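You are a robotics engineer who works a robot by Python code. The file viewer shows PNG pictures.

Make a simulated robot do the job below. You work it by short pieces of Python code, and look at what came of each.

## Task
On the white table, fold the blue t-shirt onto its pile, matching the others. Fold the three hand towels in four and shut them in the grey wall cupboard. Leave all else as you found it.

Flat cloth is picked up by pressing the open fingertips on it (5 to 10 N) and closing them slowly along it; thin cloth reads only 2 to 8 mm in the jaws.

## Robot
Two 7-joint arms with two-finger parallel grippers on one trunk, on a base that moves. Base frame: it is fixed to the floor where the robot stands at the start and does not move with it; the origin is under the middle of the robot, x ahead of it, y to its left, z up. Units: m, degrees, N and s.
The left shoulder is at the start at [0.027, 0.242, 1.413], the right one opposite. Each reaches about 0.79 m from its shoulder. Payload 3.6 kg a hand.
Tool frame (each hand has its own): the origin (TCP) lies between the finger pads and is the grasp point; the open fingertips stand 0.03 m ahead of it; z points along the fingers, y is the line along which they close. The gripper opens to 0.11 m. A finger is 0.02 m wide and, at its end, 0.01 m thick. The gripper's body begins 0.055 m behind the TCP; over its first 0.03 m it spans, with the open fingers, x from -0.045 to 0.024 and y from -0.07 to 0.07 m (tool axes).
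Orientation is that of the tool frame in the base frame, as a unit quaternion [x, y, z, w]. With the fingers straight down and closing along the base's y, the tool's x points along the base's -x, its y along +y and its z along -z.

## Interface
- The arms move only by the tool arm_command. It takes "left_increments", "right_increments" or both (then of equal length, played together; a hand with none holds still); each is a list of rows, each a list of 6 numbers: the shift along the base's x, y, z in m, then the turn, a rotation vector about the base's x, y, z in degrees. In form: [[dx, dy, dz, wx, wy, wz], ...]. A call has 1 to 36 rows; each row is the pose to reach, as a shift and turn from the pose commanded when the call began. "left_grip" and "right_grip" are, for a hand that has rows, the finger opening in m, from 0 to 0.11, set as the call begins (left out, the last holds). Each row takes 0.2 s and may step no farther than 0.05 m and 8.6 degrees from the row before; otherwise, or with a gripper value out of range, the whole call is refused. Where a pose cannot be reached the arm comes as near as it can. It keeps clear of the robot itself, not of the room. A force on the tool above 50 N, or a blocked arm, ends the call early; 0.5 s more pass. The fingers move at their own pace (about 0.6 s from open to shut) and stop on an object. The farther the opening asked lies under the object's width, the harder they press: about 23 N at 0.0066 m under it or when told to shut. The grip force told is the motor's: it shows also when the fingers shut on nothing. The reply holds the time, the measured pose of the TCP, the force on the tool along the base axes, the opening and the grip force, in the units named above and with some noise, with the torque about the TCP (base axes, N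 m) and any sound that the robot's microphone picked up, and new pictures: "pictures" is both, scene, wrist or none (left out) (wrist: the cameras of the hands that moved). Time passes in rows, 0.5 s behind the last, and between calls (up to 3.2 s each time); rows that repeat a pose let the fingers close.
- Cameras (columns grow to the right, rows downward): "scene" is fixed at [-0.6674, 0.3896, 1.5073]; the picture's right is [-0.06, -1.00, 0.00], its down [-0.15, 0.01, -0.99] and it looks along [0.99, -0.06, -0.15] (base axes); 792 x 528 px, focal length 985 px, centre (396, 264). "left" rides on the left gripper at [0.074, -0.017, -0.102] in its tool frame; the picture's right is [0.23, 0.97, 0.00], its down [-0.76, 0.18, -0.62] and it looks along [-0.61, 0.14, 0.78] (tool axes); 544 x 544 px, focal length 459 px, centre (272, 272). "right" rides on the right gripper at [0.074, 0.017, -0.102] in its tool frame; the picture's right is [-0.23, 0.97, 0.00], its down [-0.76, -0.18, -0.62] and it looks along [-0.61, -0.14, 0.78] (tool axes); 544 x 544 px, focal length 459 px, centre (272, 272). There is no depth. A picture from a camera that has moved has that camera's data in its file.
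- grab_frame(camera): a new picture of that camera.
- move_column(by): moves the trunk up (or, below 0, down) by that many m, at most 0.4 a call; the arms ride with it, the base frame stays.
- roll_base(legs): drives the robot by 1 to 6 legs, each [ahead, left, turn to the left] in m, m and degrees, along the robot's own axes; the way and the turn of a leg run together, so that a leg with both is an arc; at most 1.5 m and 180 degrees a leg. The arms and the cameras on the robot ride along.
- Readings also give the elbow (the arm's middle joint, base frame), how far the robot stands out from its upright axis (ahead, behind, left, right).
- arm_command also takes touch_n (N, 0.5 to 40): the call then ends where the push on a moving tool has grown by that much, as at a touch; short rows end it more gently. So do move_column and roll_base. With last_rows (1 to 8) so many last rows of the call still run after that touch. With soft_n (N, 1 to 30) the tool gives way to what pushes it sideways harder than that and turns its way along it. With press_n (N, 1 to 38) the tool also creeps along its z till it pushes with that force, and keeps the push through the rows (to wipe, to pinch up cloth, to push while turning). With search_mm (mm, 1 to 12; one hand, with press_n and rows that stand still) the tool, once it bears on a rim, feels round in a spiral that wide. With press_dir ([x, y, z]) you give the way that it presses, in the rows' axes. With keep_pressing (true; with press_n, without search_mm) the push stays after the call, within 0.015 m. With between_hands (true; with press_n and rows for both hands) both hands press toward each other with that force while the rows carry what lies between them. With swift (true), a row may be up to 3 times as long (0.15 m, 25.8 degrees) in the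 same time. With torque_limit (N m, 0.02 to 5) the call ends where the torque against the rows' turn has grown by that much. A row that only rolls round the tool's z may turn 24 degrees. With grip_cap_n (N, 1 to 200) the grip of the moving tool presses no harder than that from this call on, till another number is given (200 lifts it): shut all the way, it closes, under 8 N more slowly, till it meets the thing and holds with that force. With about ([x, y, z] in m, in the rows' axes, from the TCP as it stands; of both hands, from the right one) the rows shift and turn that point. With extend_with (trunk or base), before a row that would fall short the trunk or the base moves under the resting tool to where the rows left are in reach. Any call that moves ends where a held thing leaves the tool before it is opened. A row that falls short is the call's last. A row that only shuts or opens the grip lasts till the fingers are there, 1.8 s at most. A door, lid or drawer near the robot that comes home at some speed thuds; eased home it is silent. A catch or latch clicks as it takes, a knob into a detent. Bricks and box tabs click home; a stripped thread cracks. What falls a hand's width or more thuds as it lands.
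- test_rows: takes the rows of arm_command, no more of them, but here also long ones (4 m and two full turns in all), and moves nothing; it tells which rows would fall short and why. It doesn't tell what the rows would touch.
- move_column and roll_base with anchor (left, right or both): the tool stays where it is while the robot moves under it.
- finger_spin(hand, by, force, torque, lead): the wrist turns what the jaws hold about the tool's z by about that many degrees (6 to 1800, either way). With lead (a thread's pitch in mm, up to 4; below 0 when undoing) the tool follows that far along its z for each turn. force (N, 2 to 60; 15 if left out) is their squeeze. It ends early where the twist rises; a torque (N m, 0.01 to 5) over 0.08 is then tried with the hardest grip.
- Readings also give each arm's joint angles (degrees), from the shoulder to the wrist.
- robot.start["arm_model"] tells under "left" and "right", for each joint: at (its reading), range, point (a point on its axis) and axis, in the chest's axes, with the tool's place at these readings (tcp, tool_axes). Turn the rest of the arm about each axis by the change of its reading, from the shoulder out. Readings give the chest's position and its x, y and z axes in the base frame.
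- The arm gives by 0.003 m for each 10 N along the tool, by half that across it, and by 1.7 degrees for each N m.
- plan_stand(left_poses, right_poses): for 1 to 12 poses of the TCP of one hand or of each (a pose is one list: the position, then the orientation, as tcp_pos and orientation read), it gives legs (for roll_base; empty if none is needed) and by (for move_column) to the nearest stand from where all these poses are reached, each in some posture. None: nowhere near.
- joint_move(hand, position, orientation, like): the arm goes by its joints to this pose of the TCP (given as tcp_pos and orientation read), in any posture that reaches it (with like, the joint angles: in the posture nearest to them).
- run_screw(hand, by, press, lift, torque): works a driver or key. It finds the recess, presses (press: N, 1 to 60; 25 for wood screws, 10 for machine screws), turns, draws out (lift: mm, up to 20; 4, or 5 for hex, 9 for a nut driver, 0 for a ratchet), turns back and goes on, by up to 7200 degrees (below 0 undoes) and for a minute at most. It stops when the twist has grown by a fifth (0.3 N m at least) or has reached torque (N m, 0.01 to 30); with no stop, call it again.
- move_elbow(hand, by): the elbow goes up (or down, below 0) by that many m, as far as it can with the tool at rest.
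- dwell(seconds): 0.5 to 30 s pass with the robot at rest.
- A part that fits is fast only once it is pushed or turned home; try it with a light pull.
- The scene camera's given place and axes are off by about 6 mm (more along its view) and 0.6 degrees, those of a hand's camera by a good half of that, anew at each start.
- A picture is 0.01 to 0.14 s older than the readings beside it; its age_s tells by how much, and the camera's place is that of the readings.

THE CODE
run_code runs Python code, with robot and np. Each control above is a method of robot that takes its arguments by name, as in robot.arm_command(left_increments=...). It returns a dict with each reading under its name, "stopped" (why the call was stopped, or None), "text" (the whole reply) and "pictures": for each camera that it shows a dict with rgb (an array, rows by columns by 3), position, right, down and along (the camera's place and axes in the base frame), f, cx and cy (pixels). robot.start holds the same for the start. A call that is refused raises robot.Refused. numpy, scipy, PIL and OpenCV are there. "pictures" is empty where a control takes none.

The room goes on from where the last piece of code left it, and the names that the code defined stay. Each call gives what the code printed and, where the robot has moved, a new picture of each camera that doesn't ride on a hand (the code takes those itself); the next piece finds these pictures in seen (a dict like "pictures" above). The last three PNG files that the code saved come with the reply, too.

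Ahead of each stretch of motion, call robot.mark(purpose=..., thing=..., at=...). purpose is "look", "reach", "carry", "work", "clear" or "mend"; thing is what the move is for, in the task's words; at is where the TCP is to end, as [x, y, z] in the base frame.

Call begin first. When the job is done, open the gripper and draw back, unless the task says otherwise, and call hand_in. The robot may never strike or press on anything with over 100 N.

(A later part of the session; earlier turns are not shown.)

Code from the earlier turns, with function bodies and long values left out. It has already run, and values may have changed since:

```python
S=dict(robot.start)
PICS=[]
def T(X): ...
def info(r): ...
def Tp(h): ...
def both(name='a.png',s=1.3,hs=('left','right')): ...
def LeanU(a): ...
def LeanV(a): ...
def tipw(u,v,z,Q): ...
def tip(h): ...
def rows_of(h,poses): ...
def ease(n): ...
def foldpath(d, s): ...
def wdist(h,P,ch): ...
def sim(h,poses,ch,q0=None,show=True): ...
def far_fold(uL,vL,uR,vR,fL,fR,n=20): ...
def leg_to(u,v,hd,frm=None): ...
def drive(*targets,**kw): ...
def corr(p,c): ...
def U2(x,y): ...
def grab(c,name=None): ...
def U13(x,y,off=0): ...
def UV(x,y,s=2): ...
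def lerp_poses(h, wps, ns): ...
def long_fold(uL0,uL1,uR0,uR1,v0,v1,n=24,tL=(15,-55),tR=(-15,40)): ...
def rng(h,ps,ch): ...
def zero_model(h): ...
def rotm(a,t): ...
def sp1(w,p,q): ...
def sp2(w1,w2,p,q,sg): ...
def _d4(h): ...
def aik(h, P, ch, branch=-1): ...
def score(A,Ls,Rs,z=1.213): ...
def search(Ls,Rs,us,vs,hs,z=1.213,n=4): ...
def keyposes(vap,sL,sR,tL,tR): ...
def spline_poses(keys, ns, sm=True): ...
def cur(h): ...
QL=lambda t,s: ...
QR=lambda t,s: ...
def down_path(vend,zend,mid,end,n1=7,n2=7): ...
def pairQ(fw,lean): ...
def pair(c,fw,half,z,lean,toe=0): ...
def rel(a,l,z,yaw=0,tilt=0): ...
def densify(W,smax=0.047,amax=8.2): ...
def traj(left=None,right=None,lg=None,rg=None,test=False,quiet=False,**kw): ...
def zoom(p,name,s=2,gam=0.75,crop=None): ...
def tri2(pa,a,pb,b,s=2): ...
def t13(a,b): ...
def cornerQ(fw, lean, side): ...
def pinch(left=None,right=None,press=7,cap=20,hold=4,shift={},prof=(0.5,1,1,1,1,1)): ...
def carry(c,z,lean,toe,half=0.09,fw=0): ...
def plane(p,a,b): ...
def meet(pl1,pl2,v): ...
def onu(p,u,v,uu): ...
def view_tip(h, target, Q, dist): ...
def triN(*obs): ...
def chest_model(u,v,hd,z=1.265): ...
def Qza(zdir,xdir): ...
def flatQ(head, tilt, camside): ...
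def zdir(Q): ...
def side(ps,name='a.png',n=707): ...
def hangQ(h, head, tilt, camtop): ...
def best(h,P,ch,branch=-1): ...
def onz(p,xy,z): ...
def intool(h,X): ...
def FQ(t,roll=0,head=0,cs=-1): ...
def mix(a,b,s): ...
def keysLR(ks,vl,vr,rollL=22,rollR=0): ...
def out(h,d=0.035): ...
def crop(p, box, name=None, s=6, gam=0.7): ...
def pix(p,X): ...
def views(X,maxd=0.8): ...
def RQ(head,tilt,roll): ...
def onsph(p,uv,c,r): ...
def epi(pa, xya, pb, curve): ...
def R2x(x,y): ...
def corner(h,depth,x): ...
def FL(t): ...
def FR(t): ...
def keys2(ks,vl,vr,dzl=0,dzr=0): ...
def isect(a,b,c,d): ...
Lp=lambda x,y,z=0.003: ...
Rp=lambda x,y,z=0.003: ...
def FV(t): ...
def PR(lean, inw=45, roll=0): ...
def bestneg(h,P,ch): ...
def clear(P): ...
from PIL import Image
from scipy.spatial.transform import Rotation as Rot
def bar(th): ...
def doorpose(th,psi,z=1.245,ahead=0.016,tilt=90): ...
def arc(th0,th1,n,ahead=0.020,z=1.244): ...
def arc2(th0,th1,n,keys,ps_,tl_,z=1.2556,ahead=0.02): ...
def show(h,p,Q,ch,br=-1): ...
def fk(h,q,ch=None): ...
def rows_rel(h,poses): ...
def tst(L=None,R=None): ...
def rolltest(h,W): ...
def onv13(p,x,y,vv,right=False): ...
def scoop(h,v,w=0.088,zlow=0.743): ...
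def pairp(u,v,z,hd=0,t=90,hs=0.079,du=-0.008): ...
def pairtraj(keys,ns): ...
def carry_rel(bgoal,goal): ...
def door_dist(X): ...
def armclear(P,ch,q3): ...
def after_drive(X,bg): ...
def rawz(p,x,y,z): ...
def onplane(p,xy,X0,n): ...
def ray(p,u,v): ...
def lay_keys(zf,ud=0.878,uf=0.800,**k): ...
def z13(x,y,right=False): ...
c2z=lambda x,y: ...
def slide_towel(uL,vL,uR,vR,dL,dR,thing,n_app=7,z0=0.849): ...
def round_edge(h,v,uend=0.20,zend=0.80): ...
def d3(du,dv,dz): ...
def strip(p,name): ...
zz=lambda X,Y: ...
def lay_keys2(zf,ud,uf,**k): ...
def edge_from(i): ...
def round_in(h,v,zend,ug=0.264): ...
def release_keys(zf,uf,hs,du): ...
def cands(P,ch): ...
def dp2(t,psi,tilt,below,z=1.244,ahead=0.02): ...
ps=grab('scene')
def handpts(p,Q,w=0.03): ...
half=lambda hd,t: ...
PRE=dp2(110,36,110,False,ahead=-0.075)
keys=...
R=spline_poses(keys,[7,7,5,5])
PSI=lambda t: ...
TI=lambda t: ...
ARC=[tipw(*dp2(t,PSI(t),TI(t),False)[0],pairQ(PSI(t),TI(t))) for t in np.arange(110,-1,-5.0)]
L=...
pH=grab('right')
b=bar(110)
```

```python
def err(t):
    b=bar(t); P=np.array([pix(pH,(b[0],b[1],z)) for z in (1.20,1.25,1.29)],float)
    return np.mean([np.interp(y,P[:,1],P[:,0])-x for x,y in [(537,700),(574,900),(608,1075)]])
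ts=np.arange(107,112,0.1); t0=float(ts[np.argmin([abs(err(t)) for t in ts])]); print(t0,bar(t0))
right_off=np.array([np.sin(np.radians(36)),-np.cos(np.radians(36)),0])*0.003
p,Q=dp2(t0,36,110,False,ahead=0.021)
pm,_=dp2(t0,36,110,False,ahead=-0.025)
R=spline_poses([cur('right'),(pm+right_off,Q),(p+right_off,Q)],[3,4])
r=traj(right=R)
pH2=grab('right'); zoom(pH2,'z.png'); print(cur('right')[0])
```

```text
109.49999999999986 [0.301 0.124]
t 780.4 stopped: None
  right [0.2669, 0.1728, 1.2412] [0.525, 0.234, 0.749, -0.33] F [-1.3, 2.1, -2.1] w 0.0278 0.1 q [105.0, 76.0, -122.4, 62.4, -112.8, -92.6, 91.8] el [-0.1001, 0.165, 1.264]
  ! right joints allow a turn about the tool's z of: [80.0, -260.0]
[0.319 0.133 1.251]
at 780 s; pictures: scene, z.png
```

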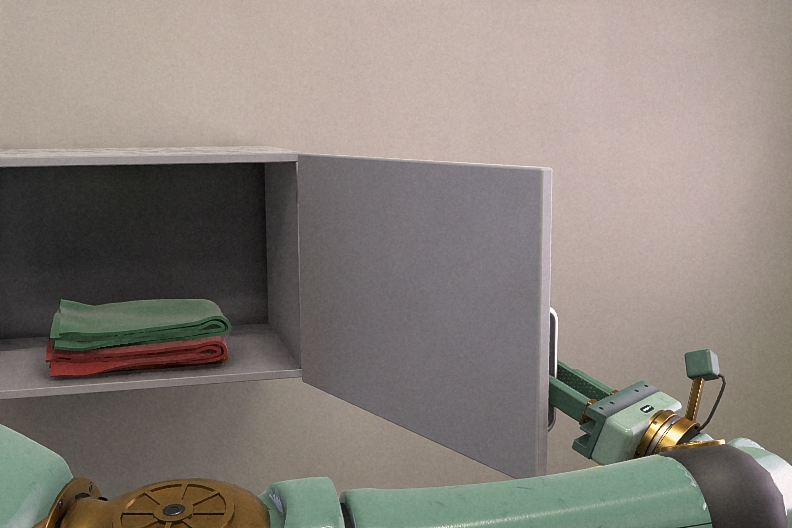

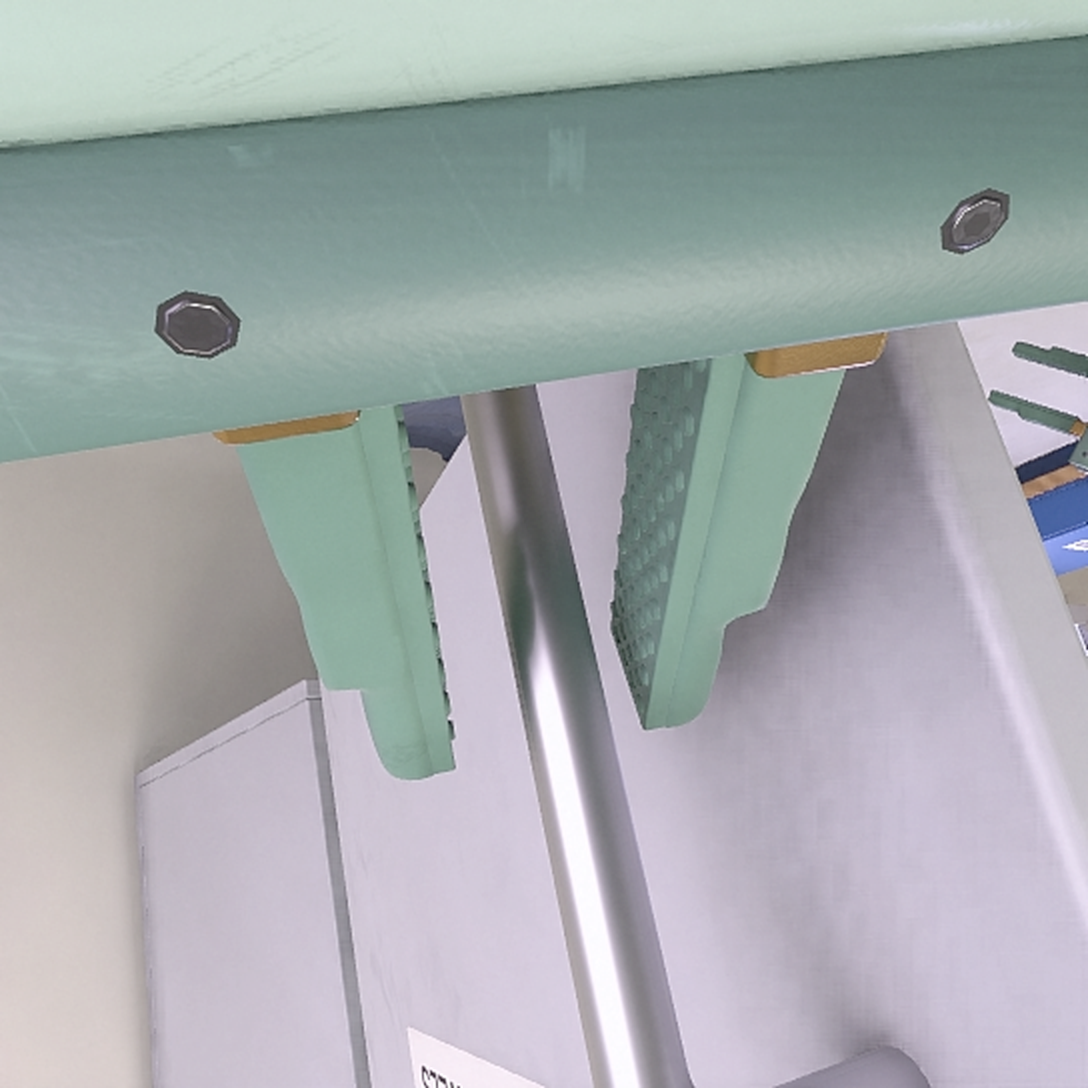

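```python
def dpose(t): 
    return tipw(*dp2(t,PSI(t),TI(t),False,ahead=0.021)[0],pairQ(PSI(t),TI(t)))
n=30; s=np.linspace(0,1,n+1)[1:]; s=0.75*(s*s*(3-2*s))+0.25*s
A=[dpose(t0)]*3+[dpose(t) for t in t0+(4-t0)*s]
traj(right=A,test=True)
robot.mark(purpose="work",thing="grey wall cupboard door",at=[float(x) for x in dpose(0)[0]])
r=traj(right=A,rg=0.0,grip_cap_n=8)
print([l for l in r['text'].split('\n') if 'sound' in l or 'hear' in l])
pH3=grab('right'); zoom(pH3,'z.png'); print(cur('right')[0],dp2(4,PSI(4),TI(4),False,ahead=0.021)[0])
```

```text
33 every row is in reach
t 787.3 stopped: None
  right [0.4676, 0.818, 1.2423] [0.671, 0.154, 0.708, -0.159] F [0.9, -1.5, -1.4] w 0.0119 8.4 q [104.1, -6.7, -112.3, 61.6, 5.0, -44.6, -48.6] el [0.1299, 0.509, 1.301]
  ! right joints allow a turn about the tool's z of: [320.0, -160.0]
[]
[0.649 0.717 1.244] [0.648 0.717 1.245]
at 787 s; pictures: scene, z.png
```

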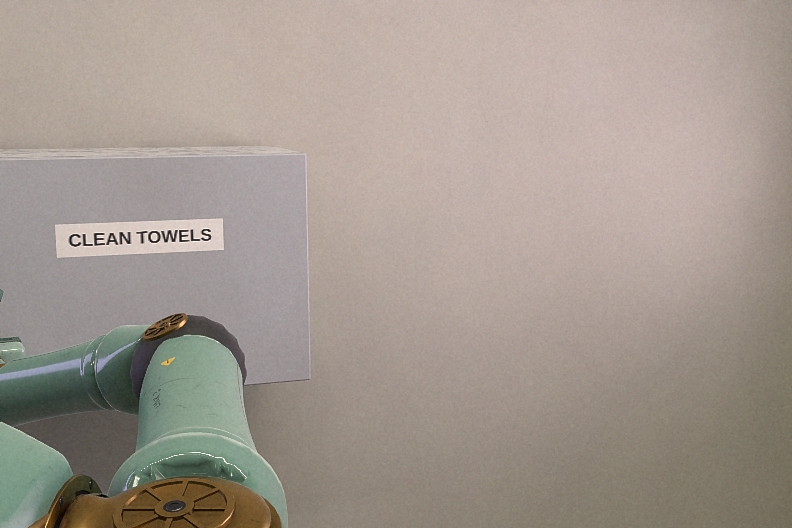

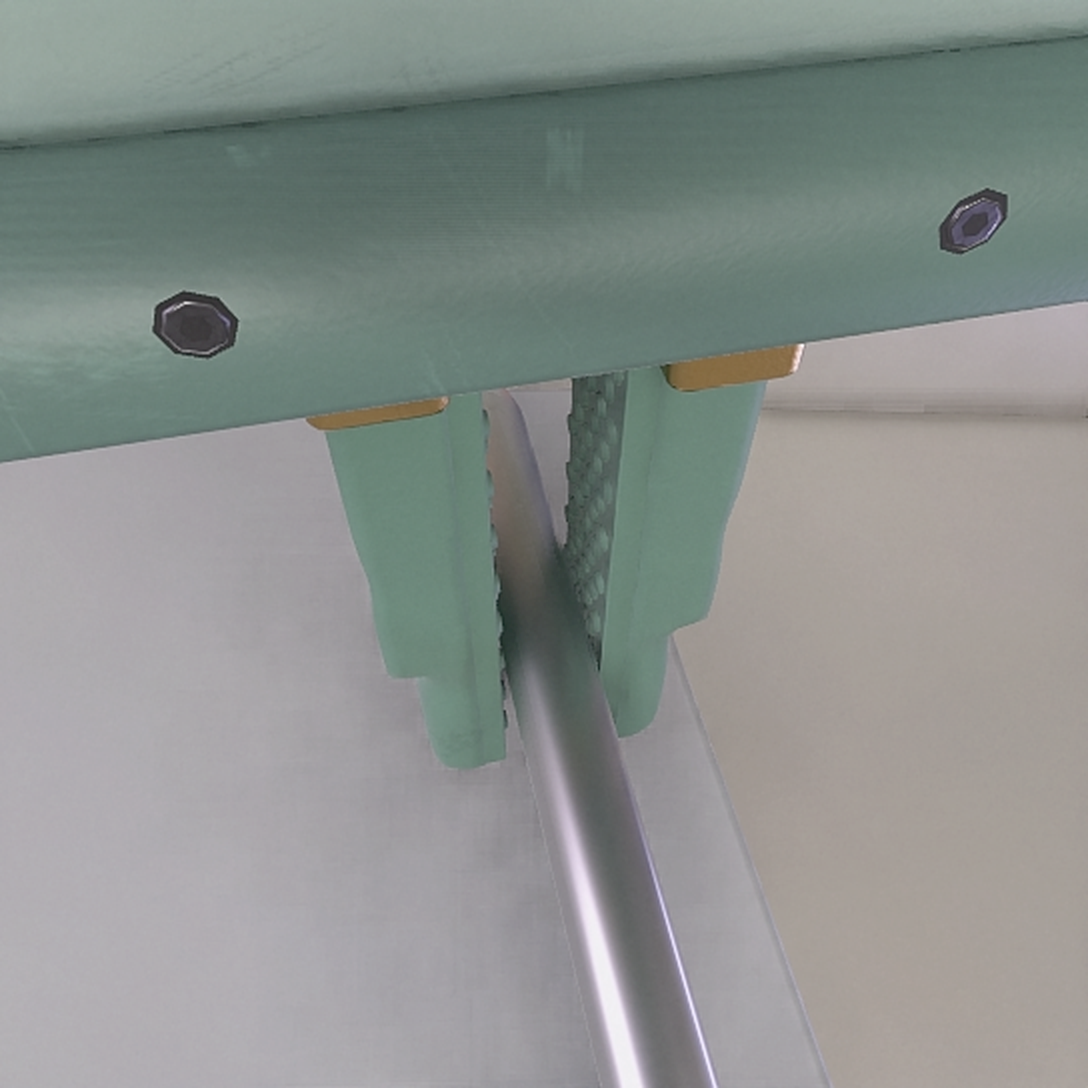

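```python
PS0=PSI(4); TI0=TI(4)
def dpose2(t): return tipw(*dp2(t,PS0,TI0,False,ahead=0.021)[0],pairQ(PS0,TI0))
A=[dpose2(t) for t in (3.3,2.6,1.9,1.3,0.8,0.4,0.1,-0.2,-0.5,-0.8,-1.1)]
traj(right=A,test=True)
r=traj(right=A,touch_n=5)
print(r['text'][-700:])
print(cur('right')[0],dp2(0,PS0,TI0,False,ahead=0.021)[0])
pH4=grab('right'); zoom(pH4,'z.png')
```

```text
11 every row is in reach
t 789.2 stopped: stopped in row 7 (right hand): the force on the tool changed by as much as was asked; the commanded pose now lies on the row's line, as far along as the tool got
  right [0.4868, 0.8242, 1.2424] [0.673, 0.156, 0.705, -0.161] F [-0.1, -1.4, -0.8] w 0.0119 8.7 q [102.8, -10.7, -112.9, 51.8, 2.7, -37.5, -49.2] el [0.1268, 0.5301, 1.2931]
  ! right joints allow a turn about the tool's z of: [320.0, -150.0]
  ! heard: click
  ! stopped in row 7 (right hand): the force on the tool changed by as much as was asked; the commanded pose now lies on the row's line, as far along as the tool got
-0.8]
right_wrist_torque: [-0.06, -0.21, -0.25]
right_width: 0.0119
right_finger_force: 8.7
right_joint angles: [102.8, -10.7, -112.9, 51.8, 2.7, -37.5, -49.2]
right_elbow: [0.1268, 0.5301, 1.2931]
right joints allow a turn about the tool's z of: [320.0, -150.0]
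trunk travel left (down, up): [-0.378, 0.385]
robot x, y, heading: [-0.2107, 0.7126, -4.3]
stands out: [0.72, 0.28, 0.52, 0.3]
chest position: [-0.1795, 0.7107, 1.2646]
chest axes: [[0.9933, -0.0753, -0.0872], [0.0756, 0.9971, 0.0003], [0.0869, -0.0069, 0.9962]]
heard: click
stopped in row 7 (right hand): the force on the tool changed by as much as was asked; the commanded pose now lies on the row's line, as far along as the tool got
[0.669 0.719 1.244] [0.677 0.72  1.245]
at 789 s; pictures: scene, z.png
```

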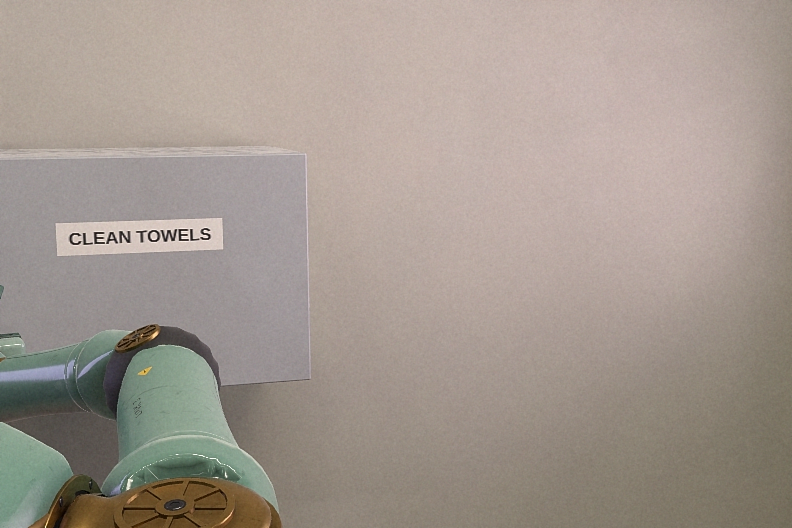

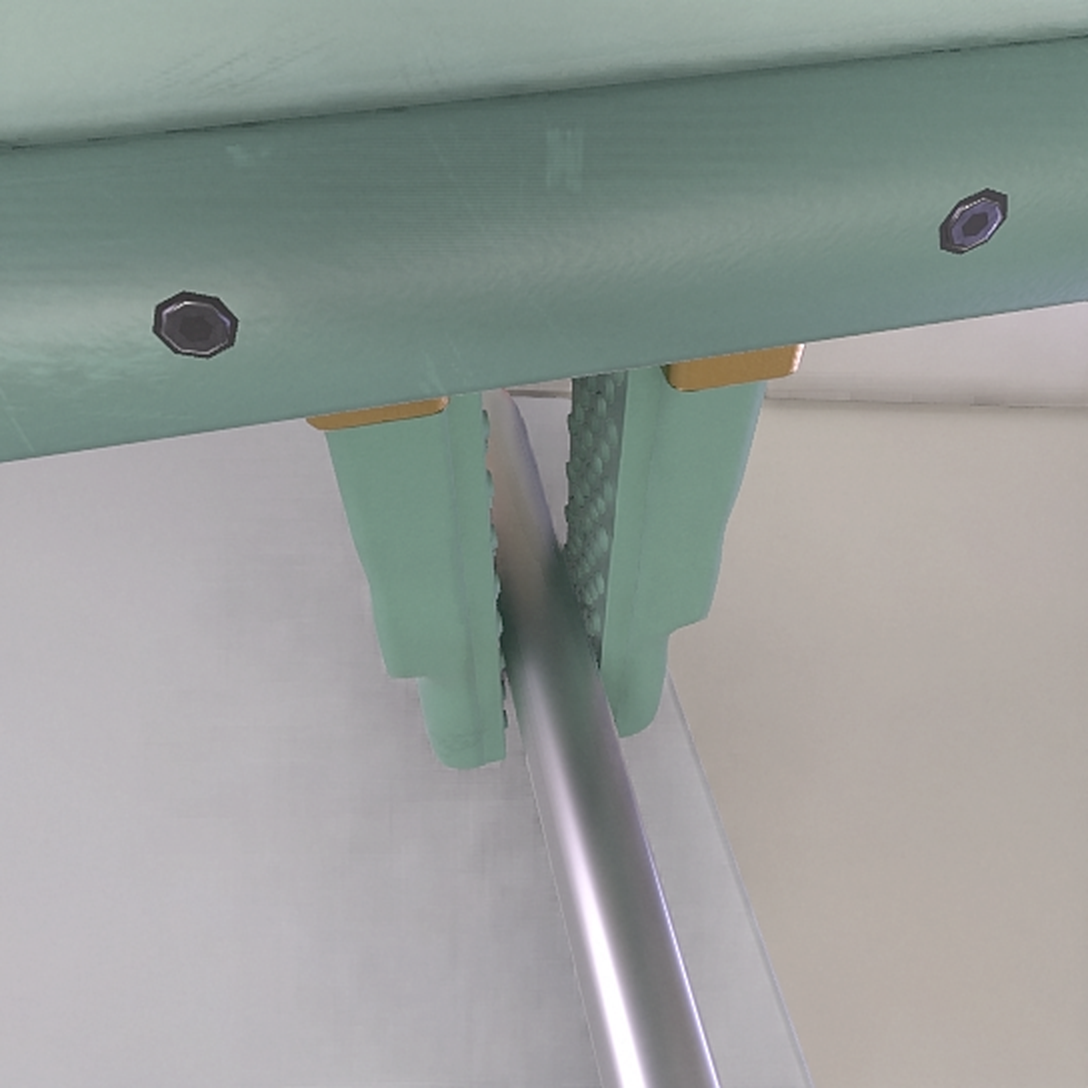

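```python
c=cur('right'); zt=np.array([np.cos(np.radians(PS0)),np.sin(np.radians(PS0)),0.0])
R=spline_poses([c,(c[0]-0.004*zt,c[1]),(c[0]-0.06*zt+[0,0,-0.004],c[1]),(np.array([0.47,0.60,1.15]),pairQ(5,75))],[2,3,8])
traj(right=R,test=True)
robot.mark(purpose="clear",thing="grey wall cupboard door",at=[float(x) for x in R[-1][0]])
r=traj(right=R,rg=0.06,grip_cap_n=200)
pL,pR=both('a.png'); ps=grab('scene')
sc=[p for p in PICS if p['rgb'].shape[1]==792]
p0=robot.start['pictures']['scene']['rgb']
a=np.hstack([p0[135:275,0:330],ps['rgb'][135:275,0:330]])
Image.fromarray(a).resize((1320,280),Image.LANCZOS).save('c.png')
import cv2
g0=cv2.cvtColor(p0,cv2.COLOR_RGB2GRAY).astype(np.float32)[205:270,40:240]; g1=cv2.cvtColor(ps['rgb'],cv2.COLOR_RGB2GRAY).astype(np.float32)[205:270,40:240]
print('label shift px',cv2.phaseCorrelate(g0-g0.mean(),g1-g1.mean()))
```

```text
14 every row is in reach
t 792.8 stopped: None
  right [0.3142, 0.6735, 1.1595] [0.784, 0.109, 0.604, -0.089] F [-0.6, 1.5, -0.9] w 0.0597 0.0 q [106.6, 22.1, -113.4, 118.8, 32.7, -82.6, -47.7] el [0.1079, 0.3539, 1.3141]
  ! right joints allow a turn about the tool's z of: [270.0, -160.0]
label shift px ((0.09541355225844939, -0.15861183620608443), 0.15207590738932292)
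at 793 s; pictures: scene, a.png, c.png
```

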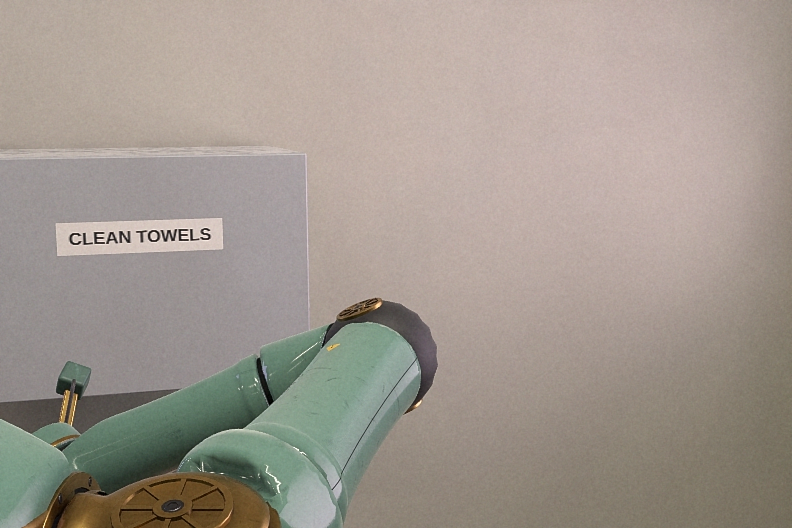

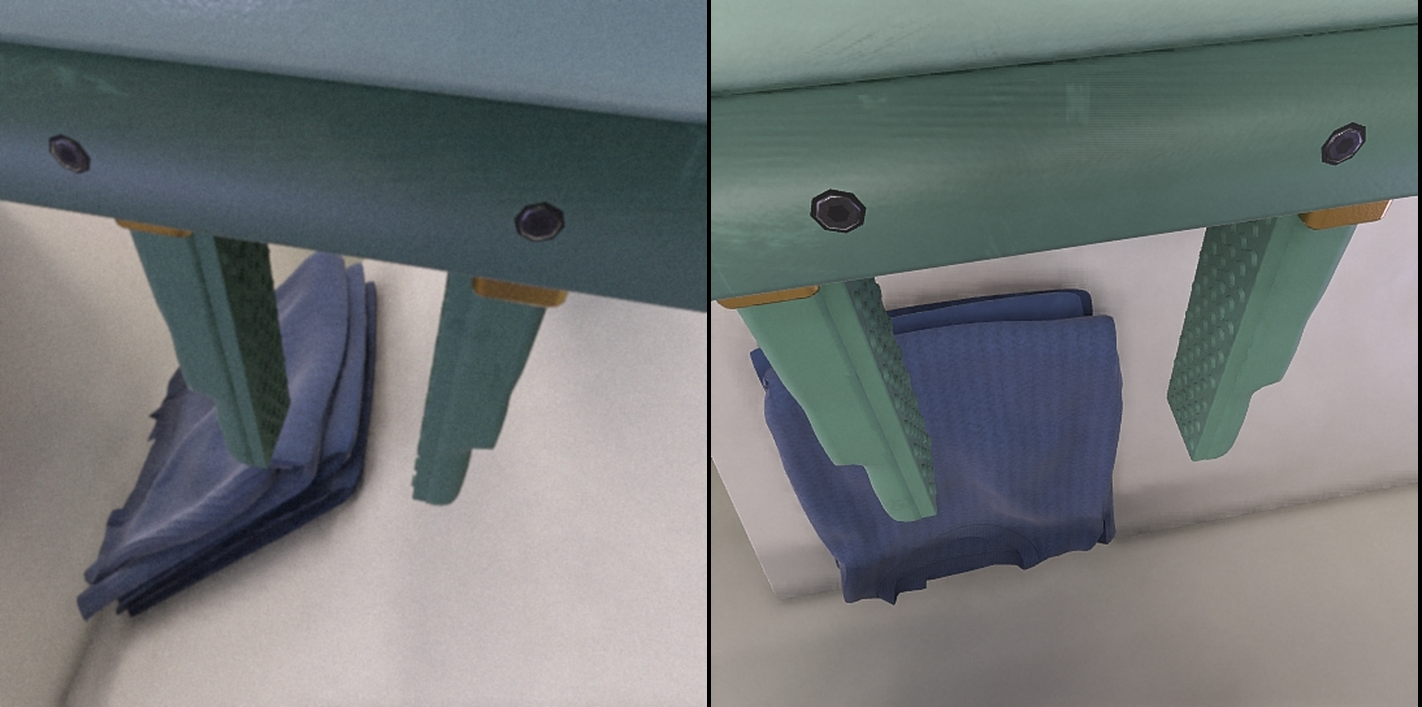

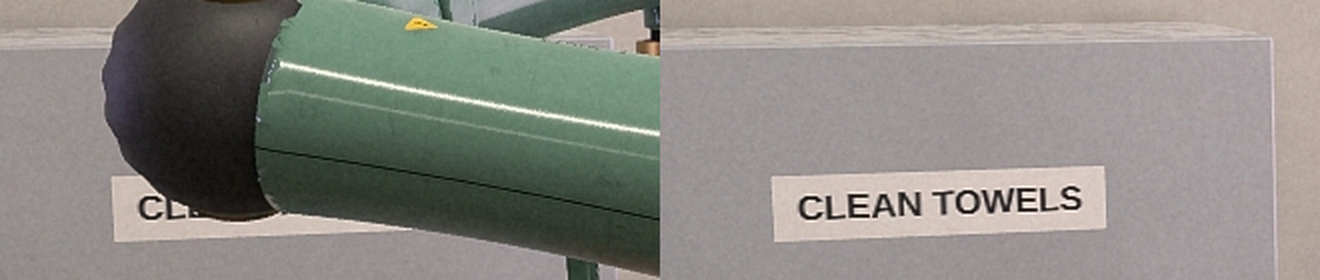

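```python
pre=[p for p in PICS[230:240] if p['rgb'].shape[1]==792][0]['rgb']
g0=cv2.cvtColor(pre,cv2.COLOR_RGB2GRAY).astype(np.float32)[205:270,40:240]
print('label shift px',cv2.phaseCorrelate(g0-g0.mean(),g1-g1.mean()))
print(cur('left')[0],S['left_width'],cur('right')[0],S['right_width'])
```

```text
label shift px ((0.015102866882855892, 0.0156938305237162), 0.98466117699941)
[0.459 0.88  0.971] 0.0339 [0.47  0.601 1.152] 0.0597
at 793 s; pictures: none, as the robot has not moved
```

Request:
hand_in()

```text
Handed in.
```

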